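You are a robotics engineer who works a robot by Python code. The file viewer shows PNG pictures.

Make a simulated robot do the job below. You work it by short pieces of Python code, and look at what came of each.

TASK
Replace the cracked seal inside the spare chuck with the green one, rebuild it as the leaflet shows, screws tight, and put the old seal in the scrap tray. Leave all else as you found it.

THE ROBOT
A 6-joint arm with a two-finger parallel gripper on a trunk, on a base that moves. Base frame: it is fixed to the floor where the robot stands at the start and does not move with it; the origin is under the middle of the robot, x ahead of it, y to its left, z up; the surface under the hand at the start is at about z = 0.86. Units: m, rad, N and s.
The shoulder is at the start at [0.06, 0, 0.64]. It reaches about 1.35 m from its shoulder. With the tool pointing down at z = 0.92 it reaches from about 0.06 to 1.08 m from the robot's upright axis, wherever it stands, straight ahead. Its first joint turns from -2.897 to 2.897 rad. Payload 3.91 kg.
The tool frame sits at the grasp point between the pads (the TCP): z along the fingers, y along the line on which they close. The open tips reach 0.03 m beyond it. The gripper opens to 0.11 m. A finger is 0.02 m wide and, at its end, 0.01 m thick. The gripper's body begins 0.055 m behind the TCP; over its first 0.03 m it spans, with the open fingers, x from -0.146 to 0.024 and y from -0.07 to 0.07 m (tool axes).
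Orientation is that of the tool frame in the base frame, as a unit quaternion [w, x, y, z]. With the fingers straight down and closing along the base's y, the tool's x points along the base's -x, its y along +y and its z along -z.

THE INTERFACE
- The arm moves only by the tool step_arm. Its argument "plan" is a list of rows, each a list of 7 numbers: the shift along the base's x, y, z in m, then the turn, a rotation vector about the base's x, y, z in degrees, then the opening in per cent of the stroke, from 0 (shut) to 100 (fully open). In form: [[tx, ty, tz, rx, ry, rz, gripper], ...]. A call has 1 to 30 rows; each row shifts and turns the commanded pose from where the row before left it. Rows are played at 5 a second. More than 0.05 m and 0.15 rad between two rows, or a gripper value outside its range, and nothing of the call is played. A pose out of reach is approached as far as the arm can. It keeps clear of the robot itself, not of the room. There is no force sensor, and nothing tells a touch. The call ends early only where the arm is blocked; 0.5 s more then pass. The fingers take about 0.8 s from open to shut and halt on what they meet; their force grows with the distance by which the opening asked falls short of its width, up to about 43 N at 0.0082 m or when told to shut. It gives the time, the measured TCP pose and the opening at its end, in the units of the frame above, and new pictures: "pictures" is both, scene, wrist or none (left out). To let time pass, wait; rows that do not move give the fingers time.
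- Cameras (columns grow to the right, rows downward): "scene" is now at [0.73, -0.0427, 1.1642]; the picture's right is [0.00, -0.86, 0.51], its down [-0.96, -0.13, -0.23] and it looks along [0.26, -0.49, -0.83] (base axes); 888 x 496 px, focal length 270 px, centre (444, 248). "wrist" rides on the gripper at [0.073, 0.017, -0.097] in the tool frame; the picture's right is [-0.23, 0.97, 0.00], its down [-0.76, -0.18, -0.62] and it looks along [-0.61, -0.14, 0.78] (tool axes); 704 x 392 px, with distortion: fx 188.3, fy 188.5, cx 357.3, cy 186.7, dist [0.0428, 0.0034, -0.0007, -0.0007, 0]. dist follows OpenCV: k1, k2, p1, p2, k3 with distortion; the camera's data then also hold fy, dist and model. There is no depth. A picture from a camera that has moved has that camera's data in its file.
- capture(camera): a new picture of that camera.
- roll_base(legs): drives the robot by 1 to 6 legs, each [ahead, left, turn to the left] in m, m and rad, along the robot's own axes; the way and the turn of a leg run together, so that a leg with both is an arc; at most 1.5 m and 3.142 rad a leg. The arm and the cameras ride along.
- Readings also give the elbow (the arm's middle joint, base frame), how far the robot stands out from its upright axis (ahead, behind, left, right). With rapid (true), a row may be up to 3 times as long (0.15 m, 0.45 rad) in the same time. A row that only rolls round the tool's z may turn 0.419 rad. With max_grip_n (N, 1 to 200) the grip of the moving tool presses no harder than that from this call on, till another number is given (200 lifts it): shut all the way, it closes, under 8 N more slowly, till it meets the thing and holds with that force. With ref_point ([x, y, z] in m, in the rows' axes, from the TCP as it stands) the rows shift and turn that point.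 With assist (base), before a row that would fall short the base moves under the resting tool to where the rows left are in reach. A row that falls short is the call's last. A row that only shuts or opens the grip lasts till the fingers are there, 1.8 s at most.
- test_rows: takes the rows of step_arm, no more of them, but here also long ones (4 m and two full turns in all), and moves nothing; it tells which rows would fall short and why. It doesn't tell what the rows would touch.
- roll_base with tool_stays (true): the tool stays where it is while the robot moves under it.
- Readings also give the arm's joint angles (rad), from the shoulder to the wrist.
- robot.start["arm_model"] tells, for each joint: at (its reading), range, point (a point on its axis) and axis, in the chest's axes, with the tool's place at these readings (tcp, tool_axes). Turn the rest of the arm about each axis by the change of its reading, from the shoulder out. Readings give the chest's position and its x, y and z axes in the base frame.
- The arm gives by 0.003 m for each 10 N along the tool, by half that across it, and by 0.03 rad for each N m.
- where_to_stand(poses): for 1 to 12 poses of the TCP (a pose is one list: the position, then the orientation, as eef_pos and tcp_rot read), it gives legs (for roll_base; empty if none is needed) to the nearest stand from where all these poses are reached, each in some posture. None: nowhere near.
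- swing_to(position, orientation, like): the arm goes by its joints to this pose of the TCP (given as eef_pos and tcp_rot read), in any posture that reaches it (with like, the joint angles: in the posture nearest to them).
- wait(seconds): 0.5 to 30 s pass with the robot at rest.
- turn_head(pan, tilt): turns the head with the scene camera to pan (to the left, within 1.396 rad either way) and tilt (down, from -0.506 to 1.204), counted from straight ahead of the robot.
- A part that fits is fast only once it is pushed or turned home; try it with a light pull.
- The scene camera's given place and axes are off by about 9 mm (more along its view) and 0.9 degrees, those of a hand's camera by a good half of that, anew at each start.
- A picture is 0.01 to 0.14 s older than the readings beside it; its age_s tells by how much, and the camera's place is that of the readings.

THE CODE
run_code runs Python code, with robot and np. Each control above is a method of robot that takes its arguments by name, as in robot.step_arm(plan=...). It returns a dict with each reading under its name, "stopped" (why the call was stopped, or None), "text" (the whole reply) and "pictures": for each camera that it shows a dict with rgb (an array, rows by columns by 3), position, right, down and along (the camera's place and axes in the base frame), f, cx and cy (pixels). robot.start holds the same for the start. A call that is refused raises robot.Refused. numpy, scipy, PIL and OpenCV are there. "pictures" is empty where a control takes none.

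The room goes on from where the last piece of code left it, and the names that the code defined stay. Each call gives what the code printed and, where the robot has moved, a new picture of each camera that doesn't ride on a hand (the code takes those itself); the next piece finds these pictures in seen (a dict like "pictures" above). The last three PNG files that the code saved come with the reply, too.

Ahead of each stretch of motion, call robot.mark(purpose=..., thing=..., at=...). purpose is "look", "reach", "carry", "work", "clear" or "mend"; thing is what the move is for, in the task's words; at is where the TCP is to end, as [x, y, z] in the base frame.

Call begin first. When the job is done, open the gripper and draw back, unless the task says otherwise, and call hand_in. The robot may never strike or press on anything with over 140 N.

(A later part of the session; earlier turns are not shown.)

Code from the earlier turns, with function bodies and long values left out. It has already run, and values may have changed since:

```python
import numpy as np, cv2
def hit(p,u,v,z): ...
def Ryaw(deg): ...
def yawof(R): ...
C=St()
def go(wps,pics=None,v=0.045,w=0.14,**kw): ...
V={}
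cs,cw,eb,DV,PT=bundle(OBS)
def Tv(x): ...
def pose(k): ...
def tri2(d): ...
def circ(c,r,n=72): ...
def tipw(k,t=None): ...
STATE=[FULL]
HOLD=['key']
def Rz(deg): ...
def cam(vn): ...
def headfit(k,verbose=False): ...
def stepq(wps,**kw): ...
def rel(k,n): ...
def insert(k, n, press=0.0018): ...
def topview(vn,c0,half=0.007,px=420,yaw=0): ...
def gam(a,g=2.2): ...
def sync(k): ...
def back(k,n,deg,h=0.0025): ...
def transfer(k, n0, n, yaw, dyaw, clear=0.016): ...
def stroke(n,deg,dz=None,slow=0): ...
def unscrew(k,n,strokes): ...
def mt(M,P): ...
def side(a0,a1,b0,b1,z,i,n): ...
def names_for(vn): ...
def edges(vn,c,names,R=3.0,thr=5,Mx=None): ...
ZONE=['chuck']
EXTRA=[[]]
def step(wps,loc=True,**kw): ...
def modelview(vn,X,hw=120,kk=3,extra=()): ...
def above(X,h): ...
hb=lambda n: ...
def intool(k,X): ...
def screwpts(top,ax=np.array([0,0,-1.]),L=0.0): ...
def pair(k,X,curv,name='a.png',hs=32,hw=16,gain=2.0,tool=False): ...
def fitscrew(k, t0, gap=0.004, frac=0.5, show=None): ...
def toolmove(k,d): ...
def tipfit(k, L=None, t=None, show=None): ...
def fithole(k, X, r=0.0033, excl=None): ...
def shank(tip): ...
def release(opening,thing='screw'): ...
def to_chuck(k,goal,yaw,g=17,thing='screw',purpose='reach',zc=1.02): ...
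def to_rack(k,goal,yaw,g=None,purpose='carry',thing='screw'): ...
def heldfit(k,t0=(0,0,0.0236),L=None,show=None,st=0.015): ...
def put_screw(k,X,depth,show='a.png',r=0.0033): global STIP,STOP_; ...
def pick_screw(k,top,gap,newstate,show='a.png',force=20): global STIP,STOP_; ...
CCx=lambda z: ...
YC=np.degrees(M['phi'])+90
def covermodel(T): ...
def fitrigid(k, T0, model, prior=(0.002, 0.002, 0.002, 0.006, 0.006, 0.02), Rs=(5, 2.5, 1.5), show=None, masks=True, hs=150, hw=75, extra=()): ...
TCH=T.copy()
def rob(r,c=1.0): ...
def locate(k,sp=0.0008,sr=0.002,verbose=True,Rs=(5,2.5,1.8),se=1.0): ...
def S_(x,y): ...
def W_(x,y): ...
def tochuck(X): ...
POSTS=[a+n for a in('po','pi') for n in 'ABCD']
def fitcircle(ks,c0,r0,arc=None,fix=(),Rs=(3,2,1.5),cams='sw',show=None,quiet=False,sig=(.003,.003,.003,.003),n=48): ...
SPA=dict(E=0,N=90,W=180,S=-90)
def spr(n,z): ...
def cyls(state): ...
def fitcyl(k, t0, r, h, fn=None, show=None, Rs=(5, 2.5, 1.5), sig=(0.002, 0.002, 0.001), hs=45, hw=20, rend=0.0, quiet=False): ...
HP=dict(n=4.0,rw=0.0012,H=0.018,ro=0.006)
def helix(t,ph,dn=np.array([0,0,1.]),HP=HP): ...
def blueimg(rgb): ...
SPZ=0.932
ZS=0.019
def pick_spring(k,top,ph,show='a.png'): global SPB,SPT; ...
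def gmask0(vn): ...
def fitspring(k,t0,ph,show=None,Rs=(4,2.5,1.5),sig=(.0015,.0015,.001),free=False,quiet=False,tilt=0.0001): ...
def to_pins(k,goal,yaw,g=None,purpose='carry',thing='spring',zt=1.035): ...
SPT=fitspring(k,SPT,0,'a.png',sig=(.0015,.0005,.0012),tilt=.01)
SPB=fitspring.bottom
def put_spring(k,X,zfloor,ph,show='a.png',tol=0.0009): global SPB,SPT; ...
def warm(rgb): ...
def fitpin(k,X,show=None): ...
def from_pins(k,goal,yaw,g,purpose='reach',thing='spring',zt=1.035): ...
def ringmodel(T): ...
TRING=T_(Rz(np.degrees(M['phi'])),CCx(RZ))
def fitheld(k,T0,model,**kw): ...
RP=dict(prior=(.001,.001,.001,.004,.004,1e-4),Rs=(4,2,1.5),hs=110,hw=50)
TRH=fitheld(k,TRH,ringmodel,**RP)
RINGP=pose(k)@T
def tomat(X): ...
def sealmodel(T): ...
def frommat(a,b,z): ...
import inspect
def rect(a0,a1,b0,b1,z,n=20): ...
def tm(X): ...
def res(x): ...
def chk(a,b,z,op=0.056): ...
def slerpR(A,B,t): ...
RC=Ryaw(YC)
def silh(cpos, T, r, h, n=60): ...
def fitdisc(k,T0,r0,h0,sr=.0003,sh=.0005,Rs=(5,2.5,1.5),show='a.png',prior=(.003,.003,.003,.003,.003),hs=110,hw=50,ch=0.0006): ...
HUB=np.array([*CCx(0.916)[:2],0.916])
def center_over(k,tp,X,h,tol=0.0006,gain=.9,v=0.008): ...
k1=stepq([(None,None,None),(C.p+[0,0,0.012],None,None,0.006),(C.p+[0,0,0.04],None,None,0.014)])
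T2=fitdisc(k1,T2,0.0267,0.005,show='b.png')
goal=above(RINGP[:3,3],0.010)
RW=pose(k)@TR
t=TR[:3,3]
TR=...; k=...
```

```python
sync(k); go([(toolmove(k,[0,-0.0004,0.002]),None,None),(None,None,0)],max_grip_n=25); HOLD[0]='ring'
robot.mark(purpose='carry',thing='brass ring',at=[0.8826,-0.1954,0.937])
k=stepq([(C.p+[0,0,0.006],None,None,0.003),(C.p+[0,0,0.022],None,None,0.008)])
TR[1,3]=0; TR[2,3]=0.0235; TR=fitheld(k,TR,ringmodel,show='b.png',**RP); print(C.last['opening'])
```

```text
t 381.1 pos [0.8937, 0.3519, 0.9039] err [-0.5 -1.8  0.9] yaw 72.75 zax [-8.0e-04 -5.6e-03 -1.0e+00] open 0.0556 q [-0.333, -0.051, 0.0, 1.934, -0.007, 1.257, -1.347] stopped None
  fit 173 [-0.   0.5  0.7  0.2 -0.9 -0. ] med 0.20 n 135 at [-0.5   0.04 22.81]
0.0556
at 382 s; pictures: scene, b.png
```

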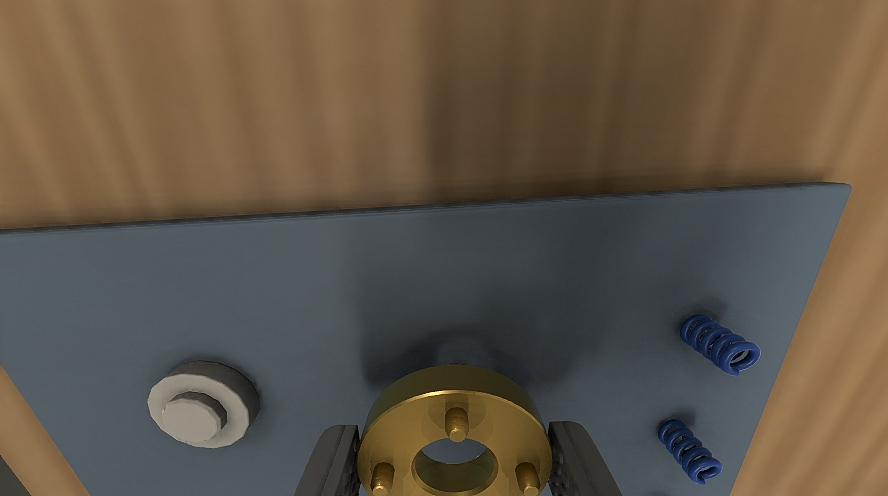

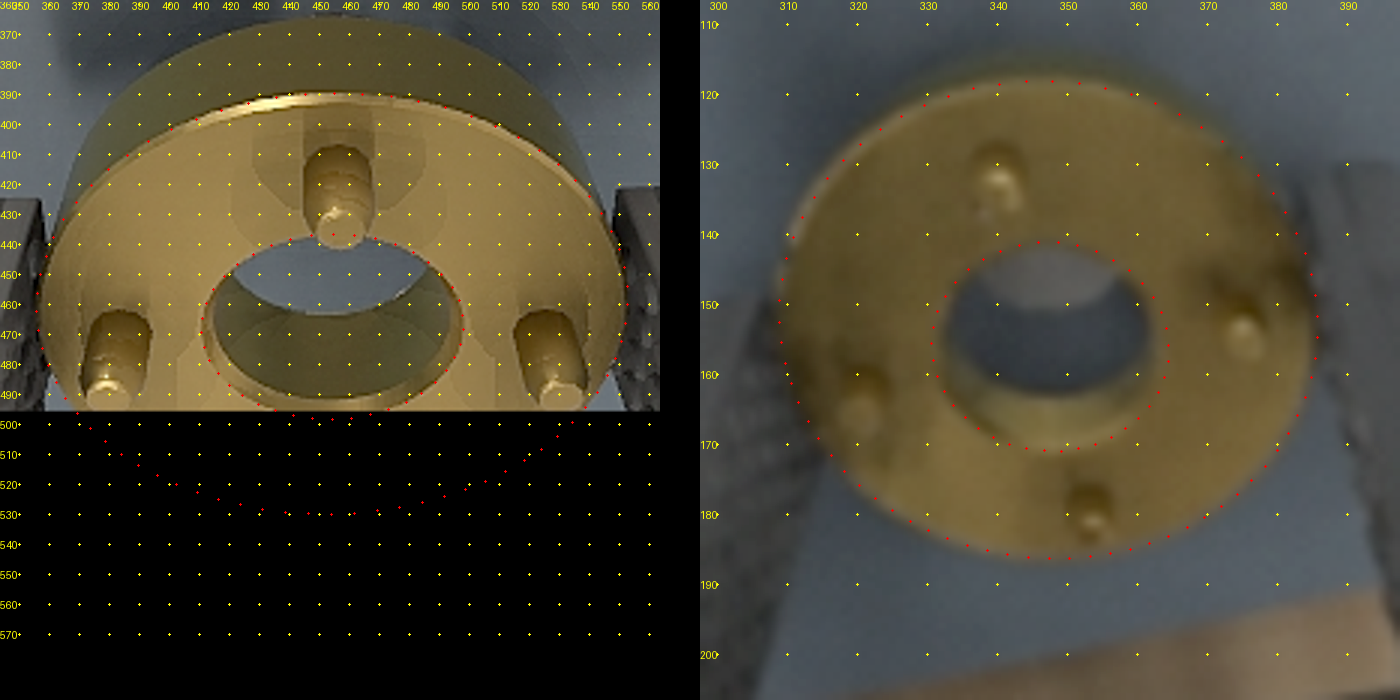

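```python
ZONE[0]='chuck'; EXTRA[0]=POSTS; sync(k)
RBOT=(TR@[0,0,-0.010,1])[:3]; goal=HUB+[0,0,0.020]-RC@RBOT
k=stepq([([0.893,0.325,0.985],None,None),([0.893,0.11,1.04],None,None),([0.888,-0.06,1.04],None,None),([0.885,-0.175,1.0],None,None),(goal+[0.001,0.0005,0.012],None,None),(goal+[0.001,0.0005,0.001],None,None),(None,None,None),(None,None,None)])
TR=fitheld(k,TR,ringmodel,**RP); RBOT=(TR@[0,0,-0.010,1])[:3]; e=tipw(k,RBOT)-HUB; print('ring-hub',np.round(e*1000,2))
assert np.hypot(*e[:2])<0.0025 and e[2]>0.017
k,e=center_over(k,RBOT,HUB,0.002,tol=0.0008,v=0.006)
pair(k,HUB,[circ(HUB,0.0105,36)],'a.png',100,50,1.5)
if np.hypot(*e[:2])<0.001:
    sync(k); lat=-np.array([e[0],e[1],0])*.7; dz=0.9028-tipw(k,RBOT)[2]
    k=stepq([(C.p+lat+[0,0,-0.006],None,None,0.002),(C.p+lat+[0,0,dz],None,None,0.003),(None,None,None),(None,None,None)])
    TR2=fitheld(k,TR,ringmodel,show='b.png',**RP); print('top',tipw(k,TR2[:3,3]),'lag',(pose(k)[2,3]-C.p[2])*1000)
```

```text
fit 174 [-0.  -0.1 -0.1  0.1  0.5 -0. ] med 0.24 n 128 at [-0.45  0.04 22.86]
ring-hub [ 0.62  0.3  21.49]
  175 off [ 0.35 -1.03  2.27]
  176 off [-0.79 -0.74  2.05]
at 389 s; pictures: scene, a.png
```

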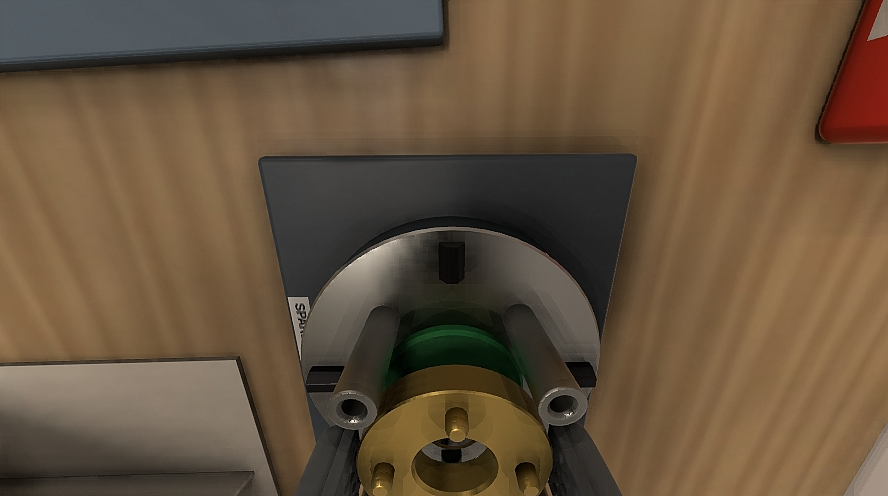

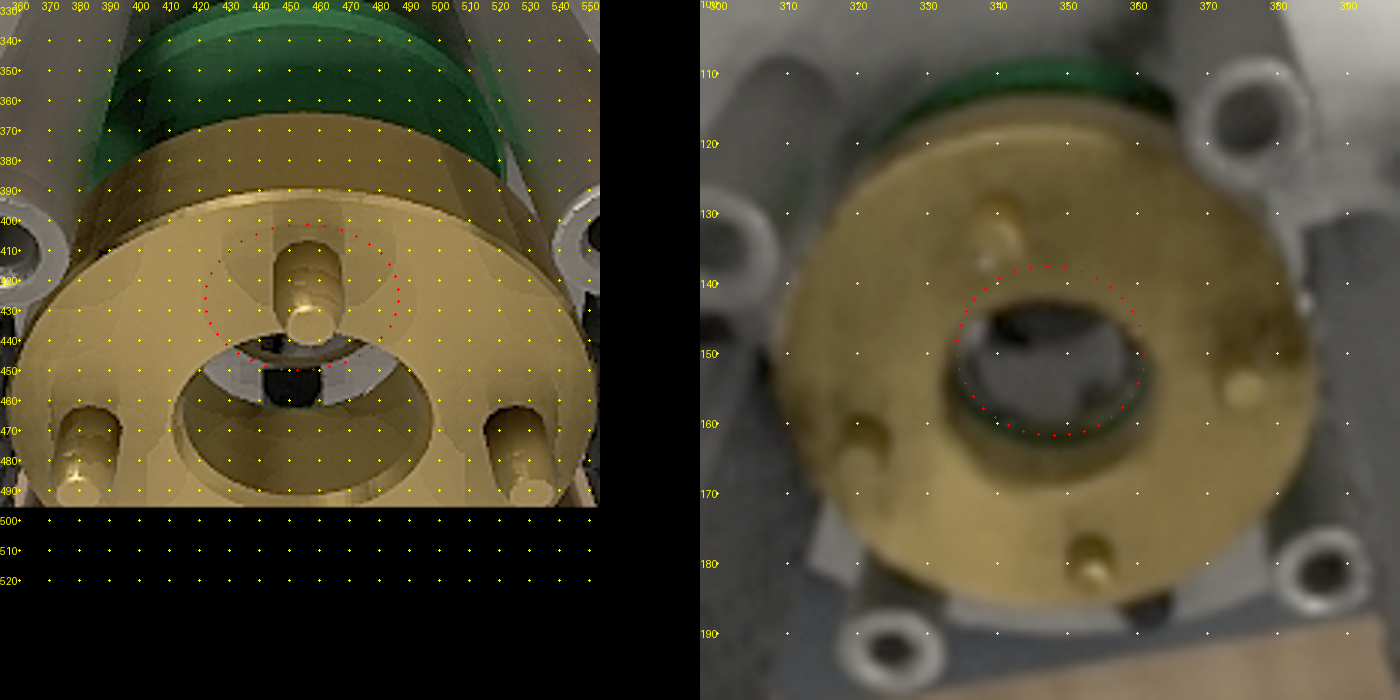

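```python
sync(k); lat=-np.array([e[0],e[1],0])*.8; dz=0.9026-tipw(k,RBOT)[2]
k=stepq([(C.p+lat+[0,0,-0.002],None,None,0.002),(C.p+lat+[0,0,-0.007],None,None,0.0025),(C.p+lat+[0,0,dz],None,None,0.003),(None,None,None),(None,None,None)])
TR2=fitheld(k,TR,ringmodel,show='b.png',**RP); print('top',tipw(k,TR2[:3,3]),'lag',(pose(k)[2,3]-C.p[2])*1000)
```

```text
fit 177 [ 0.  -0.1  0.  -4.2 -3.  -0. ] med 0.26 n 123 at [-4.000e-01  2.000e-02  2.284e+01]
top [ 0.88274431 -0.19483282  0.91307655] lag 0.45691510672873914
at 391 s; pictures: scene, b.png
```

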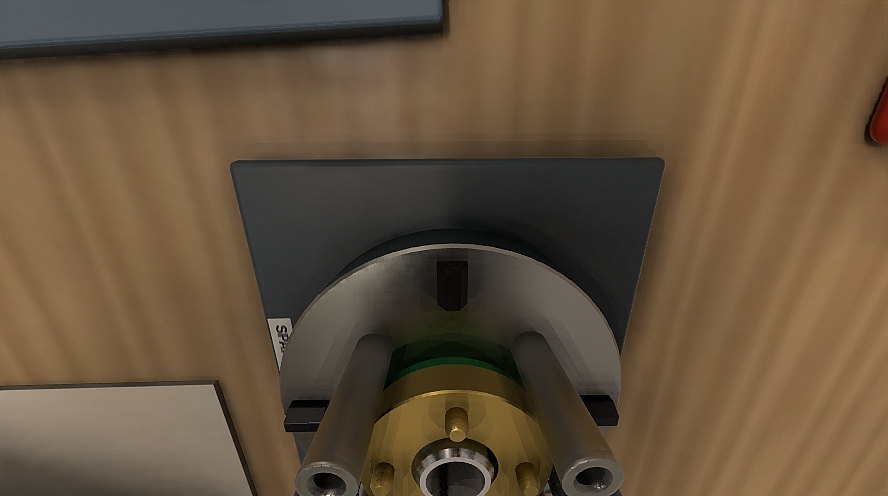

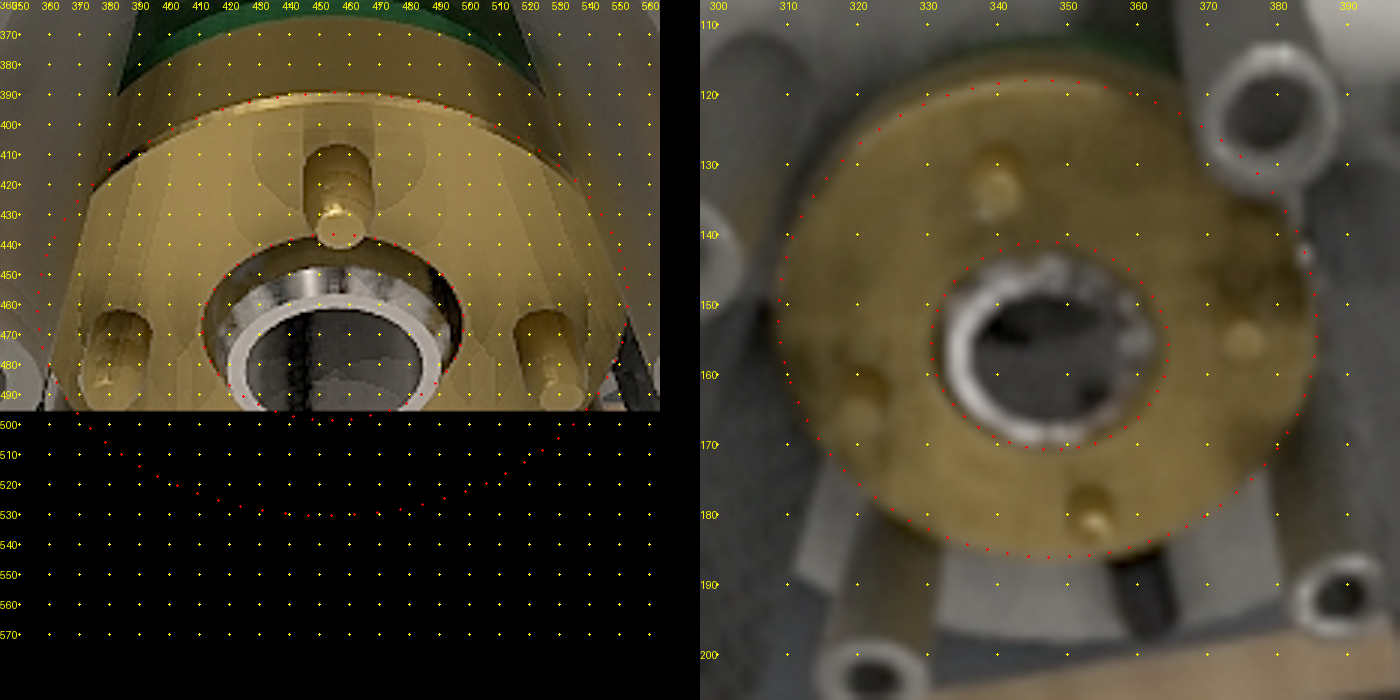

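```python
sync(k); release(56.5,'brass ring')
k1=stepq([(None,None,None),(C.p+[0,0,0.010],None,None,0.005),(C.p+[0,0,0.03],None,None,0.01)])
TRW=TRING.copy(); TRW[:3,3]=[0.8827,-0.1949,0.913]
T_=fitrigid(k1,np.linalg.inv(pose(k1))@TRW,ringmodel,**RP); TRW=pose(k1)@T_; print(np.round(TRW,4))
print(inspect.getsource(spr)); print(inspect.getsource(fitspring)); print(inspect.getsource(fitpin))
def stud(n,z,dphi=0): 
    a=np.radians({'E':0,'N':90,'W':180,'S':270}[n]+dphi); return TRW[:3,3]*[1,1,0]+Rz(-17.34)@np.array([.02*np.cos(a),.02*np.sin(a),0])+[0,0,z]
print([np.round(spr(n,0.913)-stud(n,0.913),4) for n in 'ENWS'])
pair(k1,TRW[:3,3],[circ(stud(n,0.913),0.0032,16) for n in 'ENWS']+[np.vstack([circ(stud(n,0.921),0.002,12) for n in 'ENWS'])],'a.png',70,35,1.5)
```

```text
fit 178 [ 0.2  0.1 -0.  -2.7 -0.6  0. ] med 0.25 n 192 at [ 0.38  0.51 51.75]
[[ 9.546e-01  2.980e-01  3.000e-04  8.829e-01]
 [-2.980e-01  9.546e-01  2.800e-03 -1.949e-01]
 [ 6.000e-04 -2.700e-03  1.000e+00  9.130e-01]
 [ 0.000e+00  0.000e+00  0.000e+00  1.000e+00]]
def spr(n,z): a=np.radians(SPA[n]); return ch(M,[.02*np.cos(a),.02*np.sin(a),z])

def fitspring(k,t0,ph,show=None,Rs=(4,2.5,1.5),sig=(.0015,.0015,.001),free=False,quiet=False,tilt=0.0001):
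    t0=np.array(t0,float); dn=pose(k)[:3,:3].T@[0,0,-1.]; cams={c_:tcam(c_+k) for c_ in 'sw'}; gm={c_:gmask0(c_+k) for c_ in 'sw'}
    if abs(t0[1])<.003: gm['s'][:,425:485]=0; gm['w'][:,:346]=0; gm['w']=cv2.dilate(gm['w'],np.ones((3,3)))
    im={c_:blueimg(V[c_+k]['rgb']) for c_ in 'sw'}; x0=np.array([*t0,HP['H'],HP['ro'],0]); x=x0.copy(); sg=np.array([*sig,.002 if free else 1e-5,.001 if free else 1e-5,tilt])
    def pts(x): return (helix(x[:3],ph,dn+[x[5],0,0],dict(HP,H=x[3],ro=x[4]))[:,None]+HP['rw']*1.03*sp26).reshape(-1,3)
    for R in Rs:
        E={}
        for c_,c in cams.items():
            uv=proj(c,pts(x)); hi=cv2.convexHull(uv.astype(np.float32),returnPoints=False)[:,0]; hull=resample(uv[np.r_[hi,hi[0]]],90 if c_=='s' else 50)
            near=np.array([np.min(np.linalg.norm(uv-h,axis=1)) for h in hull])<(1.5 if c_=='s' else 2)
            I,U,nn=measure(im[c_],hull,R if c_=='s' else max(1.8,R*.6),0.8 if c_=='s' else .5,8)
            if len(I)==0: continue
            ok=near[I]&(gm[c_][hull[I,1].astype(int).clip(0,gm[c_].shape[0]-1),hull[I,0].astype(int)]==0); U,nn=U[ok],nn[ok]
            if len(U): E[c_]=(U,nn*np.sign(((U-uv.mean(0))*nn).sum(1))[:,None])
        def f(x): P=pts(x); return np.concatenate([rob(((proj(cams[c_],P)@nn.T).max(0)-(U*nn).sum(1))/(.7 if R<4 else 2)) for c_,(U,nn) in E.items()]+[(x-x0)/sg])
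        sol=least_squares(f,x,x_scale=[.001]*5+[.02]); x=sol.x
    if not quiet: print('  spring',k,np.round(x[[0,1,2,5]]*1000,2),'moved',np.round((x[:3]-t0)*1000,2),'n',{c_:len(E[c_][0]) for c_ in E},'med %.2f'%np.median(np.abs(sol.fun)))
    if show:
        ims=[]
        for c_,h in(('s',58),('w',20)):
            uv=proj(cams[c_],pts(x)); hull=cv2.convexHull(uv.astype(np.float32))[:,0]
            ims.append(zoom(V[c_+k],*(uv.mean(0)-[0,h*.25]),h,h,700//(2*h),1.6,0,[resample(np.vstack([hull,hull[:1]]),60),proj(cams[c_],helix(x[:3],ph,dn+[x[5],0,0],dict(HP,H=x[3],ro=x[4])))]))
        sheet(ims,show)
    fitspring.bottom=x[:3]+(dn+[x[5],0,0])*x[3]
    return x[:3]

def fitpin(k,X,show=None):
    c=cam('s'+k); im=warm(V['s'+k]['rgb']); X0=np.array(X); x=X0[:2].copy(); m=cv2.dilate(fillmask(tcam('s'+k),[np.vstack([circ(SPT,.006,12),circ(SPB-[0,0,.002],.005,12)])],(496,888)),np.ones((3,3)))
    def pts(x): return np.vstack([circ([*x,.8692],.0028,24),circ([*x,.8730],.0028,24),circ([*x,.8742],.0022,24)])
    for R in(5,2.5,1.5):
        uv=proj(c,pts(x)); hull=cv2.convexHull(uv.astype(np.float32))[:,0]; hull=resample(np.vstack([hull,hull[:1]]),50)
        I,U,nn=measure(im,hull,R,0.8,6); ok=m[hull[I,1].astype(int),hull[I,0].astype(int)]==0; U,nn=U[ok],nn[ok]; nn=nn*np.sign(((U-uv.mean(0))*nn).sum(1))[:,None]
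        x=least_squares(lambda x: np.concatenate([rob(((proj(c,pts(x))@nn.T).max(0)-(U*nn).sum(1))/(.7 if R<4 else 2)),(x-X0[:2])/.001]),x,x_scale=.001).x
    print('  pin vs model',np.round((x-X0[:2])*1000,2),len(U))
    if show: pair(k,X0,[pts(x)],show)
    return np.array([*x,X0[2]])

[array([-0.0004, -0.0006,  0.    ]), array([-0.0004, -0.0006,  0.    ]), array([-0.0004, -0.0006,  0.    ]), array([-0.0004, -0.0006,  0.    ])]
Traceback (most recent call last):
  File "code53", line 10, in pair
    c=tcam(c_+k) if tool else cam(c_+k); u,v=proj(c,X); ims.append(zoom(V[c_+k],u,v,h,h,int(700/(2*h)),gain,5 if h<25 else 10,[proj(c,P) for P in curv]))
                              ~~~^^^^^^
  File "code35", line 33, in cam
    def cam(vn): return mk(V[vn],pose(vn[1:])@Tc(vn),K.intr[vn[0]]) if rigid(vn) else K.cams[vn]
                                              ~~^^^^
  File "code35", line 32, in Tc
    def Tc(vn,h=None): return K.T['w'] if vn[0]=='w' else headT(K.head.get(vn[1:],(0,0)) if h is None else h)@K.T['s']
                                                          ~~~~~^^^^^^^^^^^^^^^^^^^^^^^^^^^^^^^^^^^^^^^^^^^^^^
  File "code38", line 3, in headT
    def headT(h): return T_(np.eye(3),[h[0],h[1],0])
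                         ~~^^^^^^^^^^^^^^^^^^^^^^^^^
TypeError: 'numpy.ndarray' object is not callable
at 393 s; pictures: scene
```

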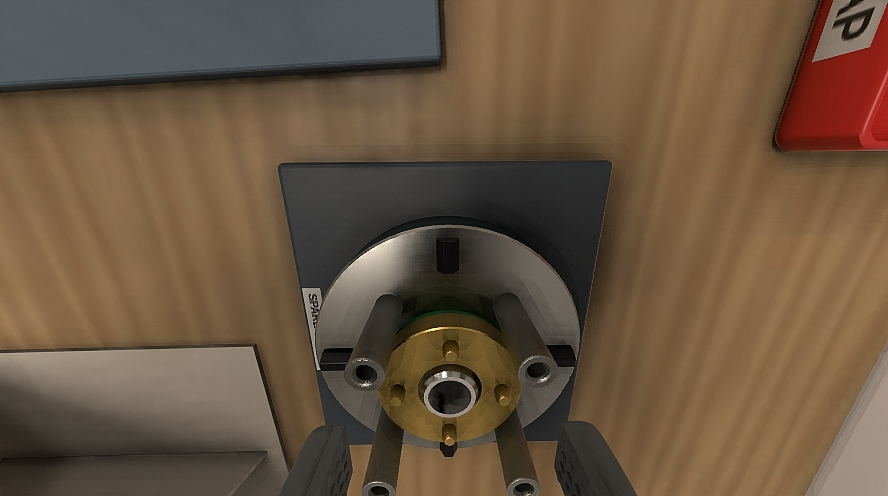

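```python
def T_(R,p):
    T=np.eye(4); T[:3,:3]=R; T[:3,3]=p; return T
import types,dis
mine={'rect','rim','fl','obs','tm','res','f','chk','P','P1','P2','T2','TG','TG2','TR','TR2','RC','e','t','c','a','stud','silh','RW','GS','HUB','goal','lat','dz','cands','uv','H','W','d','o','X','ims','u','v','vn','SBOT','RBOT','k1','TRW','T_','slerpR','TRAY','center_over','fitdisc'}
def gl(co):
    s={i.argval for i in dis.get_instructions(co) if i.opname=='LOAD_GLOBAL'}
    for c__ in co.co_consts:
        if isinstance(c__,types.CodeType): s|=gl(c__)
    return s
for nm_,fn_ in list(globals().items()):
    if isinstance(fn_,types.FunctionType) and fn_.__globals__ is globals():
        s_=gl(fn_.__code__)&mine
        if s_: print(nm_,fn_.__code__.co_filename,s_)
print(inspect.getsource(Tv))
```

```text
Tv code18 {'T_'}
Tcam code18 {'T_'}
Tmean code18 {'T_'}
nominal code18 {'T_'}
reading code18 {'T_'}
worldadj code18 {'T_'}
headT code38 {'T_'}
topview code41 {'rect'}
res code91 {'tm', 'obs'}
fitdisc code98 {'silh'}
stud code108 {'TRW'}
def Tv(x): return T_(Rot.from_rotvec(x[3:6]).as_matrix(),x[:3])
at 393 s; pictures: none, as the robot has not moved
```

```python
STATE[0]=('ring',)
pair(k1,TRW[:3,3],[np.vstack([circ(stud(n,0.913),0.0032,16) for n in 'ENWS']),np.vstack([circ(stud(n,0.921),0.002,12) for n in 'ENWS'])],'a.png',70,35,1.5)
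print(HP,ZS,SPZ,SPA)
```

```text
{'n': 5.0, 'rw': 0.0012, 'H': 0.02, 'ro': 0.0058} 0.019 0.932 {'E': 0, 'N': 90, 'W': 180, 'S': -90}
at 393 s; pictures: a.png
```

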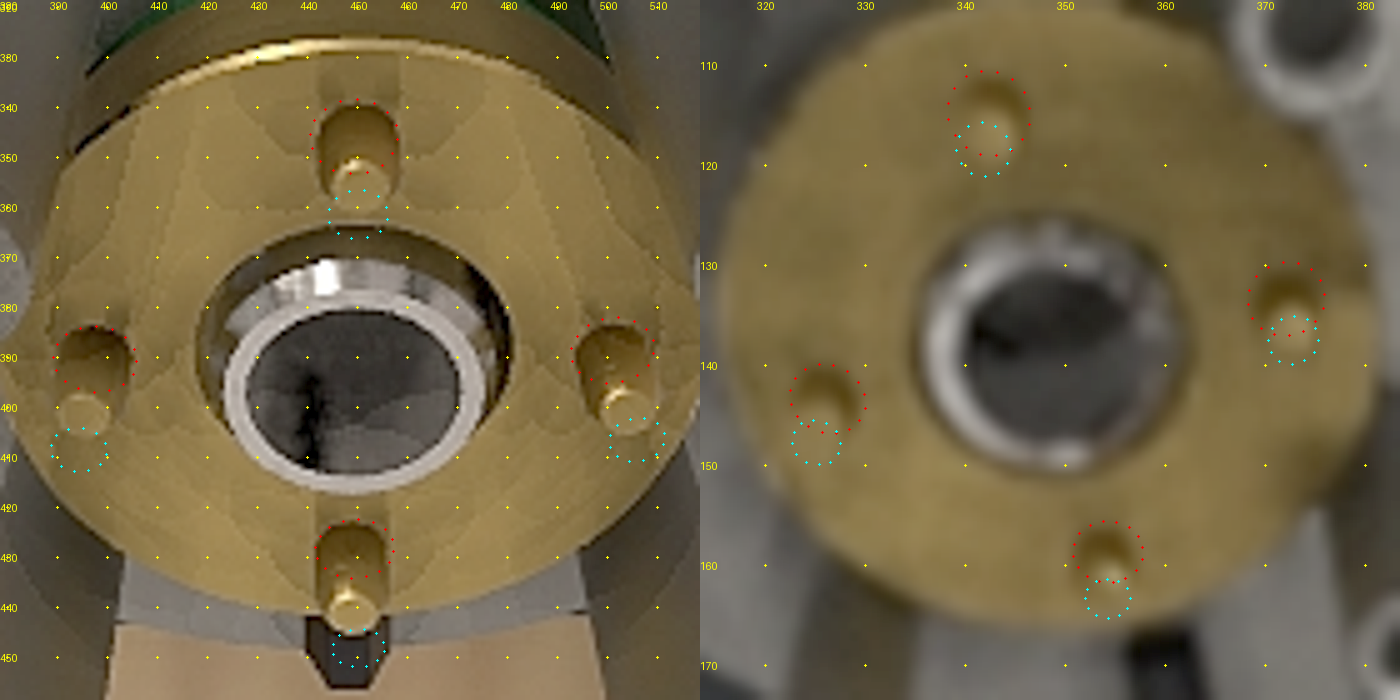

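```python
ST={}
for n,uv_ in {'E':(503.8,400.7),'W':(395,401.3),'N':(449.8,356.2),'S':(448.8,440.7)}.items():
    ST[n]=hit(cam('s'+k1),*uv_,0.918); print(n,np.round(ST[n],4),np.round((ST[n]-stud(n,0.918))*1000,2))
print(tri2({'s'+k1:(503.8,400.7),'w'+k1:(325.6,145.2)}), tri2({'s'+k1:(449.8,356.2),'w'+k1:(354.2,161.3)}), tri2({'s'+k1:(448.8,440.7),'w'+k1:(342.2,117.3)}))
for vn in ['131','132','133','134','135','136','137','138','139','140','141','142','143','144','145','146','147','148','149','150','151']:
    print(vn,np.round(pose(vn)[:3,3],4),round(yawof(pose(vn)[:3,:3]),1),V['s'+vn]['held'],V['s'+vn]['open'])
```

```text
E [ 0.9018 -0.2013  0.918 ] [-0.21 -0.52  0.  ]
W [ 0.8637 -0.1888  0.918 ] [-0.18  0.11  0.  ]
N [ 0.8888 -0.1761  0.918 ] [-0.11 -0.34  0.  ]
S [ 0.8765 -0.214   0.918 ] [-0.48 -0.01  0.  ]
(array([ 0.90169815, -0.2014668 ,  0.91782416]), [0.0001, 0.0001]) (array([ 0.88879435, -0.17607319,  0.91803899]), [0.0, 0.0]) (array([ 0.87673736, -0.21377923,  0.91821677]), [0.0002, 0.0002])
131 [0.95   0.2042 0.919 ] 72.9 spring 0.0118
132 [0.9501 0.2041 0.9076] 72.8 spring 0.0118
133 [ 0.8633 -0.1879  0.9651] 73.1 None 0.0177
134 [ 0.8635 -0.1905  0.9507] 73.1 None 0.0177
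135 [ 0.8636 -0.1896  0.977 ] 73.1 spring 0.0117
136 [0.9637 0.2518 0.9206] 73.1 spring 0.0118
137 [0.9613 0.2494 0.9161] 73.1 spring 0.0118
138 [0.961  0.25   0.9081] 73.1 spring 0.0118
139 [ 0.8889 -0.1762  0.966 ] -16.8 None 0.0174
140 [ 0.8872 -0.177   0.951 ] -16.8 None 0.0174
141 [ 0.8885 -0.1763  0.9501] -16.8 None 0.0174
142 [ 0.8885 -0.1764  0.9759] -17.2 spring 0.0121
143 [0.9739 0.3034 0.9206] -17.2 spring 0.0121
144 [0.9745 0.3024 0.9152] -17.2 spring 0.0121
145 [0.9753 0.3017 0.9084] -17.2 spring 0.0121
146 [ 0.8736 -0.2168  0.9648] -17.0 None 0.0188
147 [ 0.8779 -0.2147  0.9517] -17.0 None 0.0189
148 [ 0.8798 -0.2123  0.9787] -17.0 spring 0.0117
149 [0.9915 0.3499 0.919 ] -16.9 spring 0.0117
150 [0.989  0.3494 0.9153] -17.0 spring 0.0117
151 [0.9889 0.35   0.9103] -17.0 spring 0.0117
at 393 s; pictures: none, as the robot has not moved
```

```python
sync(k1); top=np.array([*PT['p4'][:2],0.8897])
k=to_pins(k1,above(top,0.004),YC,16,purpose='reach',thing='spring')
t=fitspring(k,intool(k,top),0,'b.png',Rs=(6,4,2.5,1.5),sig=(.002,.002,.001)); top=tipw(k,t); print(top)
k=pick_spring(k,top,0,'a.png')
```

```text
spring 179 [ 0.62 -1.17 34.22 -0.  ] moved [ 0.3  -0.51  1.27] n {'s': 77, 'w': 50} med 0.43
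[0.94992089 0.20404113 0.88843203]
  spring 179 [ 0.64 -1.17 34.25 -0.  ] moved [ 0.02 -0.    0.03] n {'s': 77, 'w': 50} med 0.40
  spring 180 [-1.32  0.03 19.36 -0.  ] moved [-0.05  0.01 -0.01] n {'s': 73, 'w': 37} med 0.61
t 398.7 pos [0.9489, 0.2027, 0.9083] err [-1.1 -1.3  0.9] yaw 72.59 zax [ 8.0e-04 -4.4e-03 -1.0e+00] open 0.0119 q [-0.103, 0.084, 0.0, 1.775, -0.003, 1.278, -1.576] stopped None
  spring 181 [-0.93  0.05 19.97 -3.97] moved [0.4  0.05 0.6 ] n {'s': 70, 'w': 31} med 0.54
  181 lifted; open 0.0119
at 400 s; pictures: scene, b.png, a.png
```

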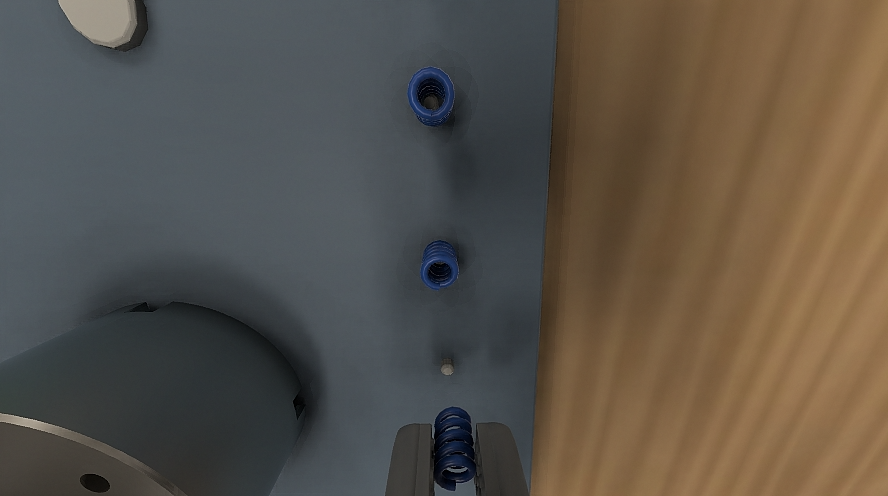

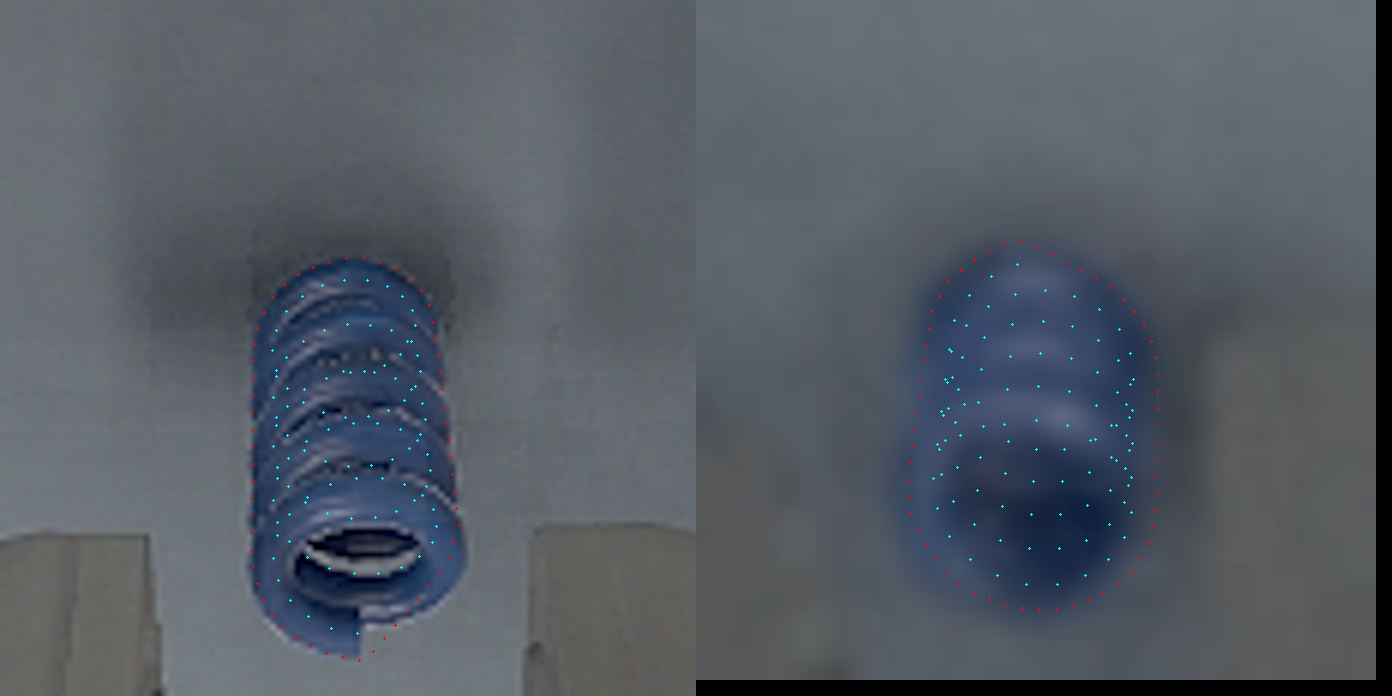

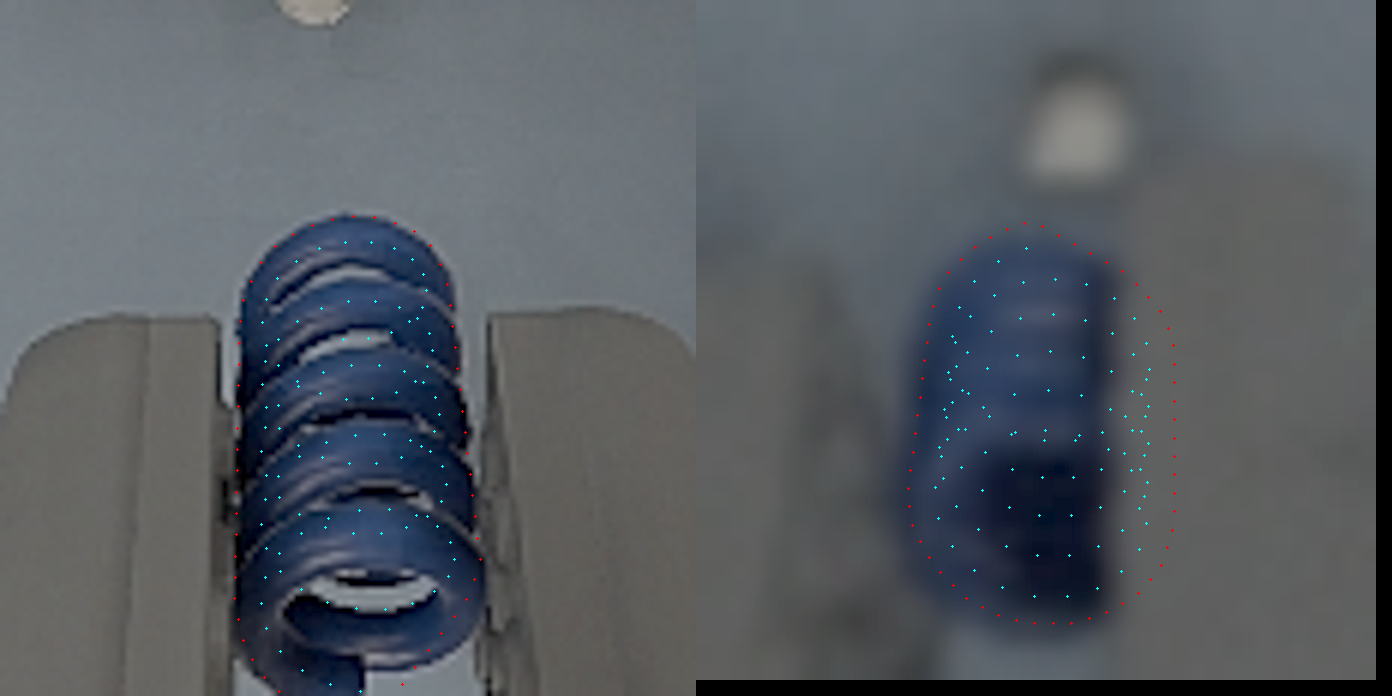

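```python
def spring_over(k,n,yaw,zt=1.04):
    sync(k); y0=yawof(C.R); ZONE[0]='chuck'; EXTRA[0]=POSTS; p=C.p; Rn=Ryaw(yaw)
    goal=ST[n]+[0,0,0.006]-Rn@SPB; robot.mark(purpose='carry',thing='spring',at=(goal-[0,0,0.012]).tolist())
    return stepq([([p[0]-.004,p[1]-0.025,0.985],None,None),([0.935,0.09,zt],Ryaw((2*y0+yaw)/3),None),([0.92,-0.06,zt],Ryaw((y0+4*yaw)/5),None),([goal[0]+.003,goal[1]+0.02,goal[2]+0.04],Rn,None),(goal+[0,0,0.018],None,None),(goal,None,None,0.009),(None,None,None),(None,None,None)])
k=spring_over(k,'E',YC)
pair(k,ST['E'],[np.vstack([circ(ST[n],0.002,12) for n in 'ENWS'])],'b.png',90,40,1.5)
k,ok=put_spring(k,ST['E'],0.9122,0,'a.png'); print(ok)
```

```text
spring 182 [-1.56 -0.04 19.26 -0.46] moved [-0.64 -0.09 -0.71] n {'s': 63, 'w': 30} med 0.52
  spring-pin [-0.04  1.1   5.31]
  spring-pin [0.9  0.69 1.45]
  spring 185 [-1.61 -0.04 19.56  4.34] moved [-0.05  0.01  0.3 ] n {'s': 58, 'w': 30} med 0.45
  185 down: off axis [-0.26  0.01] above floor 1.16 lag 1.26
True
at 407 s; pictures: scene, b.png, a.png
```

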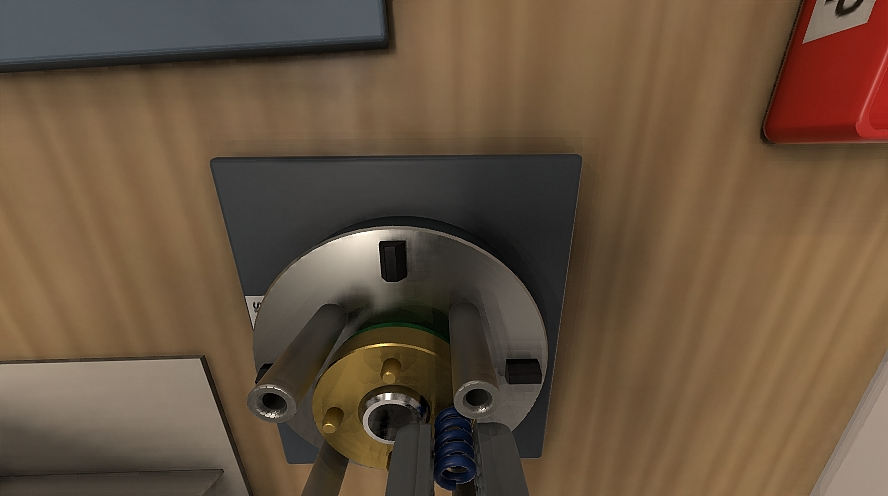

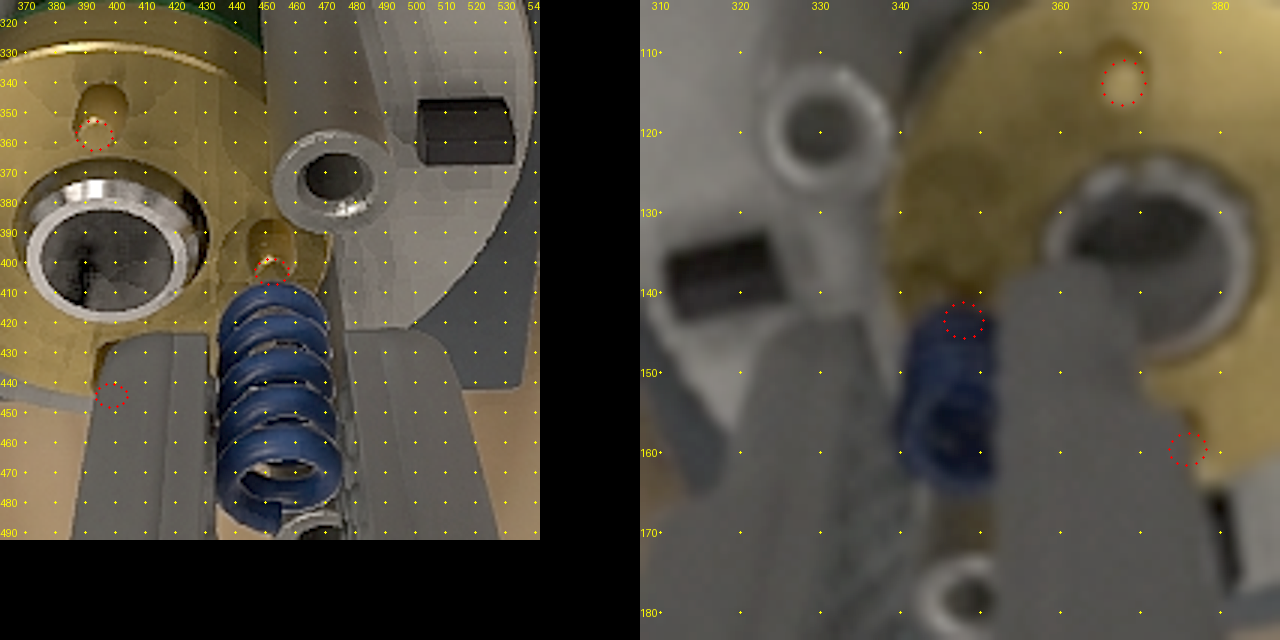

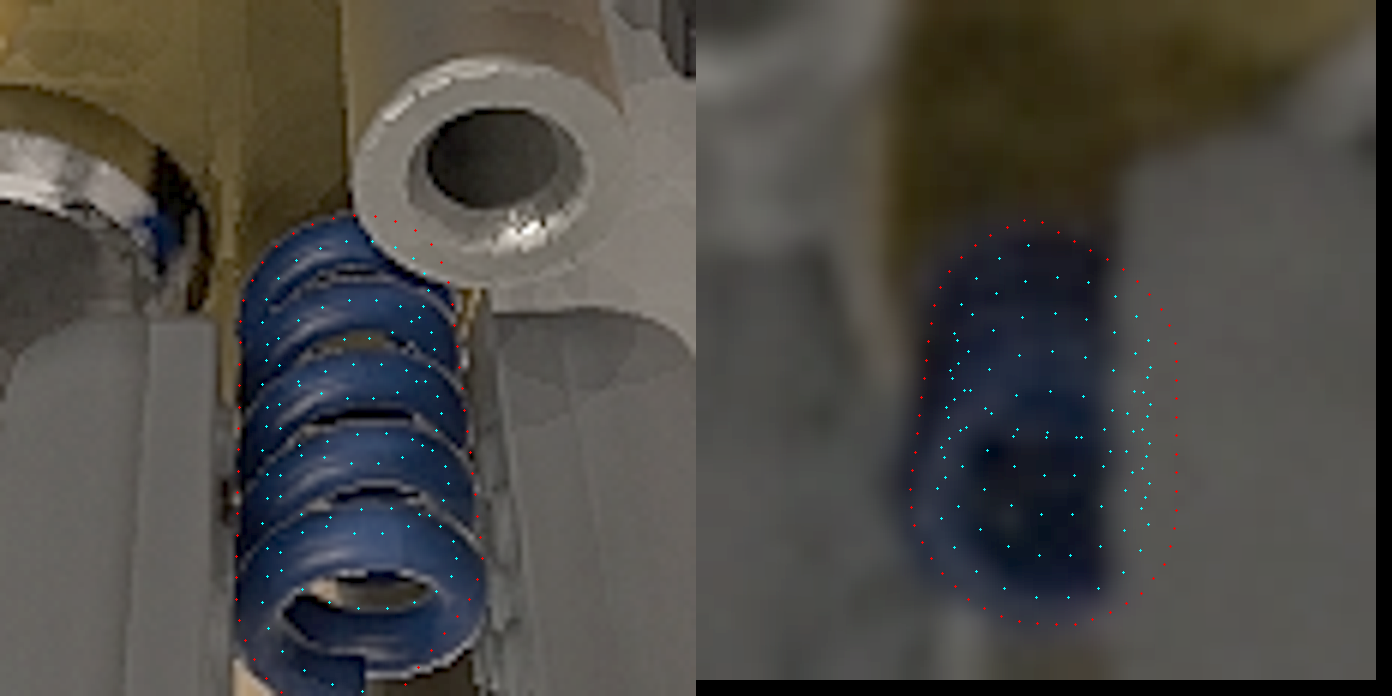

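```python
def leave_spring(k,n,ph,show='b.png'):
    sync(k); release(16,'spring')
    k=stepq([(None,None,None),(C.p+[0,0,0.006],None,None,0.003),(C.p+[0,0,0.02],None,None,0.007)])
    X=np.array([*ST[n][:2],0.932]); t=fitspring(k,intool(k,X),ph,show,tilt=.01); d=tipw(k,t)-X; print('  seated',n,np.round(d*1000,2)); sync(k)
    return k,(np.hypot(*d[:2])<0.0018 and abs(d[2])<0.0018)
k,ok=leave_spring(k,'E',0)
if ok:
    top=np.array([0.9618,0.2525,0.8885])
    k=to_pins(k,above(top,0.004),YC,16,purpose='reach',thing='spring')
    t=fitspring(k,intool(k,top),0,None,Rs=(6,4,2.5,1.5),sig=(.002,.002,.001)); top=tipw(k,t); print(top)
    k=pick_spring(k,top,0,'a.png')
```

```text
spring 186 [-3.99 -0.74 41.48 -1.21] moved [-0.97 -0.35 -0.19] n {'s': 77, 'w': 39} med 0.35
  seated E [0.62 0.82 0.19]
  spring 187 [ 0.41 -0.04 33.25 -0.  ] moved [0.06 0.22 0.07] n {'s': 77, 'w': 41} med 0.44
[0.96157512 0.25250349 0.88842632]
  spring 187 [ 0.41 -0.04 33.25 -0.  ] moved [0. 0. 0.] n {'s': 77, 'w': 41} med 0.44
  spring 188 [ 0.39  0.82 19.24 -0.  ] moved [ 0.15  0.05 -0.11] n {'s': 68, 'w': 37} med 0.57
t 414.6 pos [0.9624, 0.2524, 0.9083] err [ 0.9 -0.1  0.9] yaw 72.59 zax [-4.0e-04 -2.8e-03 -1.0e+00] open 0.0116 q [-0.183, 0.084, 0.0, 1.775, -0.002, 1.279, -1.497] stopped None
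  spring 189 [ 0.45  0.06 18.27  3.1 ] moved [ 0.06  0.06 -0.97] n {'s': 60, 'w': 30} med 0.54
  189 lifted; open 0.0116
at 416 s; pictures: scene, b.png, a.png
```

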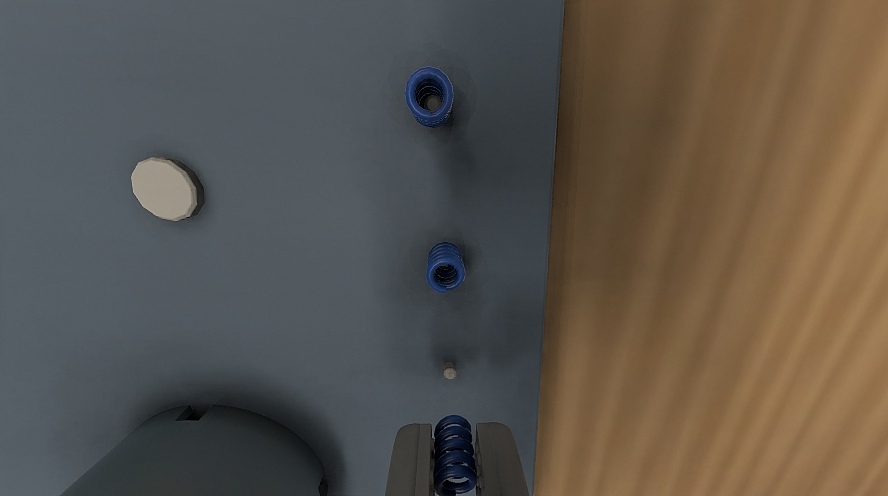

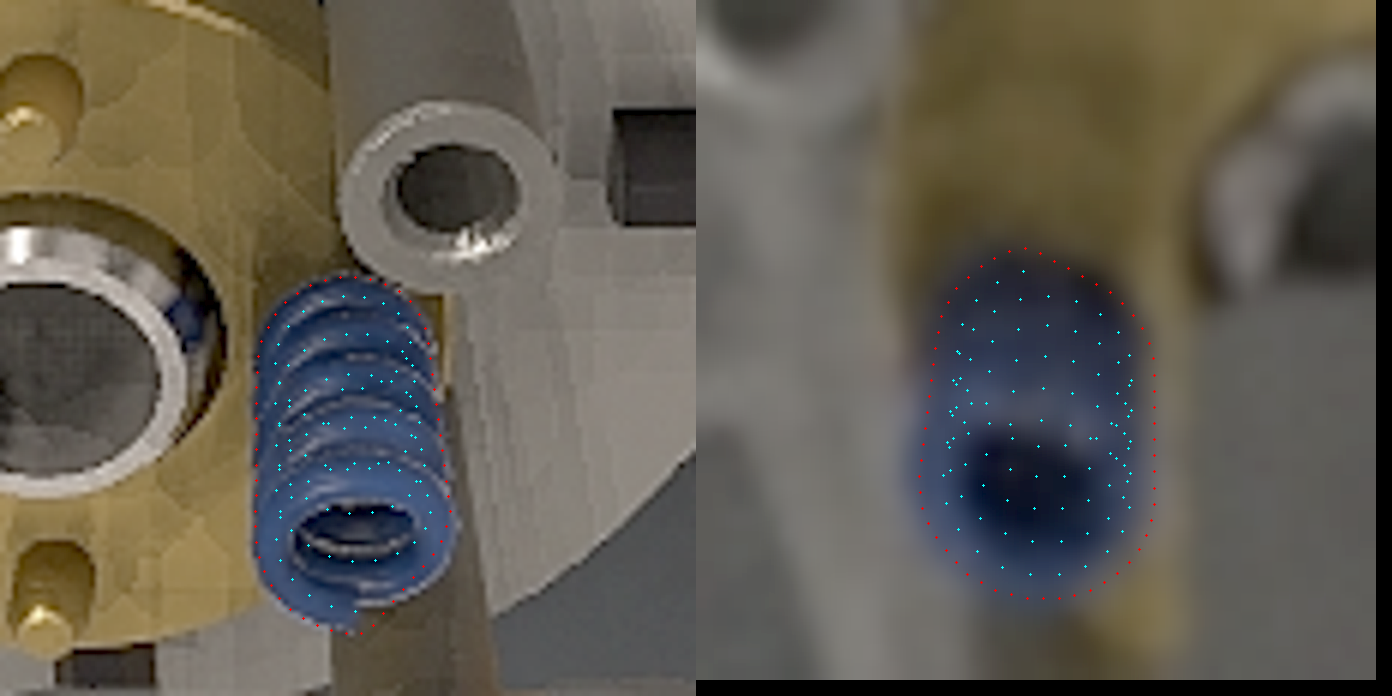

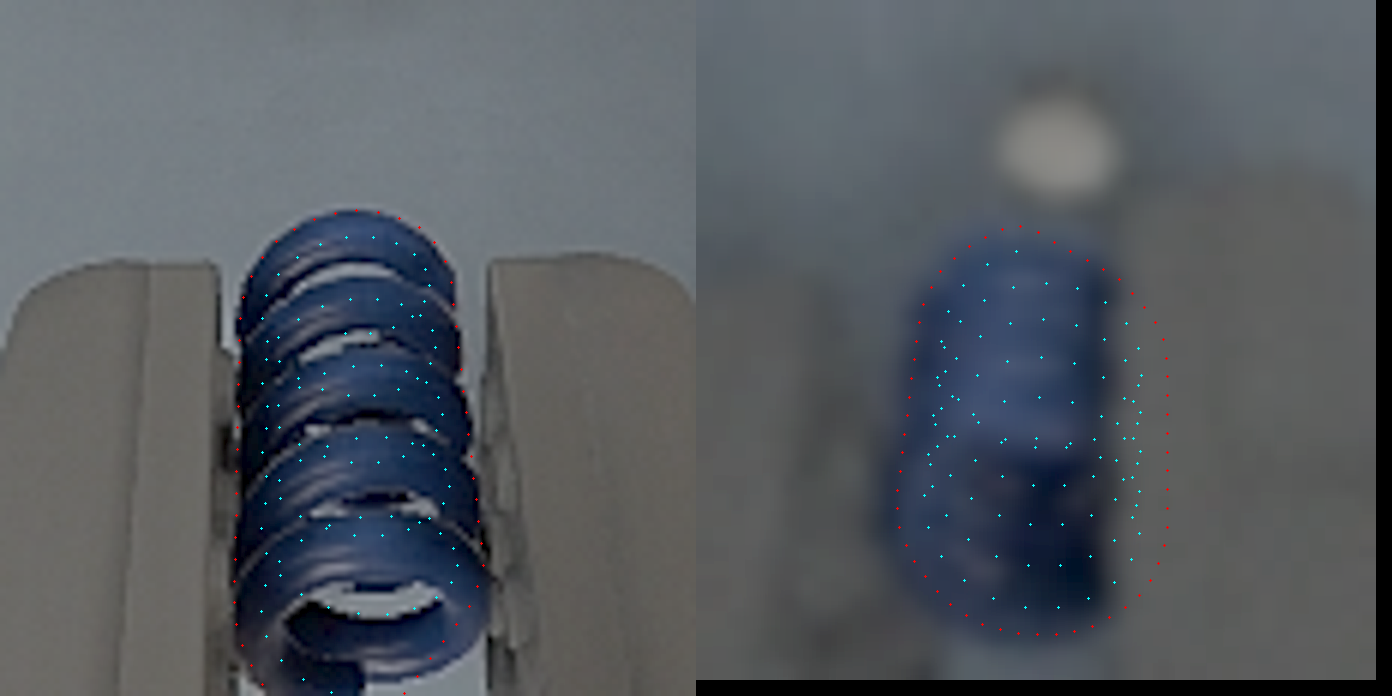

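```python
SPT0=SPT.copy(); SPT=np.array([SPT[0]+0.0002,0,0.0188]); SPB=SPT+(SPB-SPT0)
k=spring_over(k,'W',YC)
k,ok=put_spring(k,ST['W'],0.9122,0,'a.png',tol=0.0012); print(ok)
if ok: k,ok=leave_spring(k,'W',0); print(ok)
```

```text
spring 190 [ 0.58  0.1  17.94 -5.55] moved [-0.07  0.1  -0.86] n {'s': 55, 'w': 30} med 0.46
  spring-pin [3.12 0.34 7.93]
  spring-pin [ 0.51 -0.28  1.15]
  spring 192 [ 0.66 -0.04 17.24 -6.53] moved [ 0.08 -0.15 -0.7 ] n {'s': 43, 'w': 30} med 0.49
  192 down: off axis [-1.03 -0.37] above floor 0.20 lag -0.70
True
  spring 193 [ 1.48 -0.85 38.6  -0.69] moved [0.81 0.96 0.31] n {'s': 70, 'w': 50} med 0.46
  seated W [-1.15 -0.49 -0.32]
True
at 424 s; pictures: scene, a.png, b.png
```

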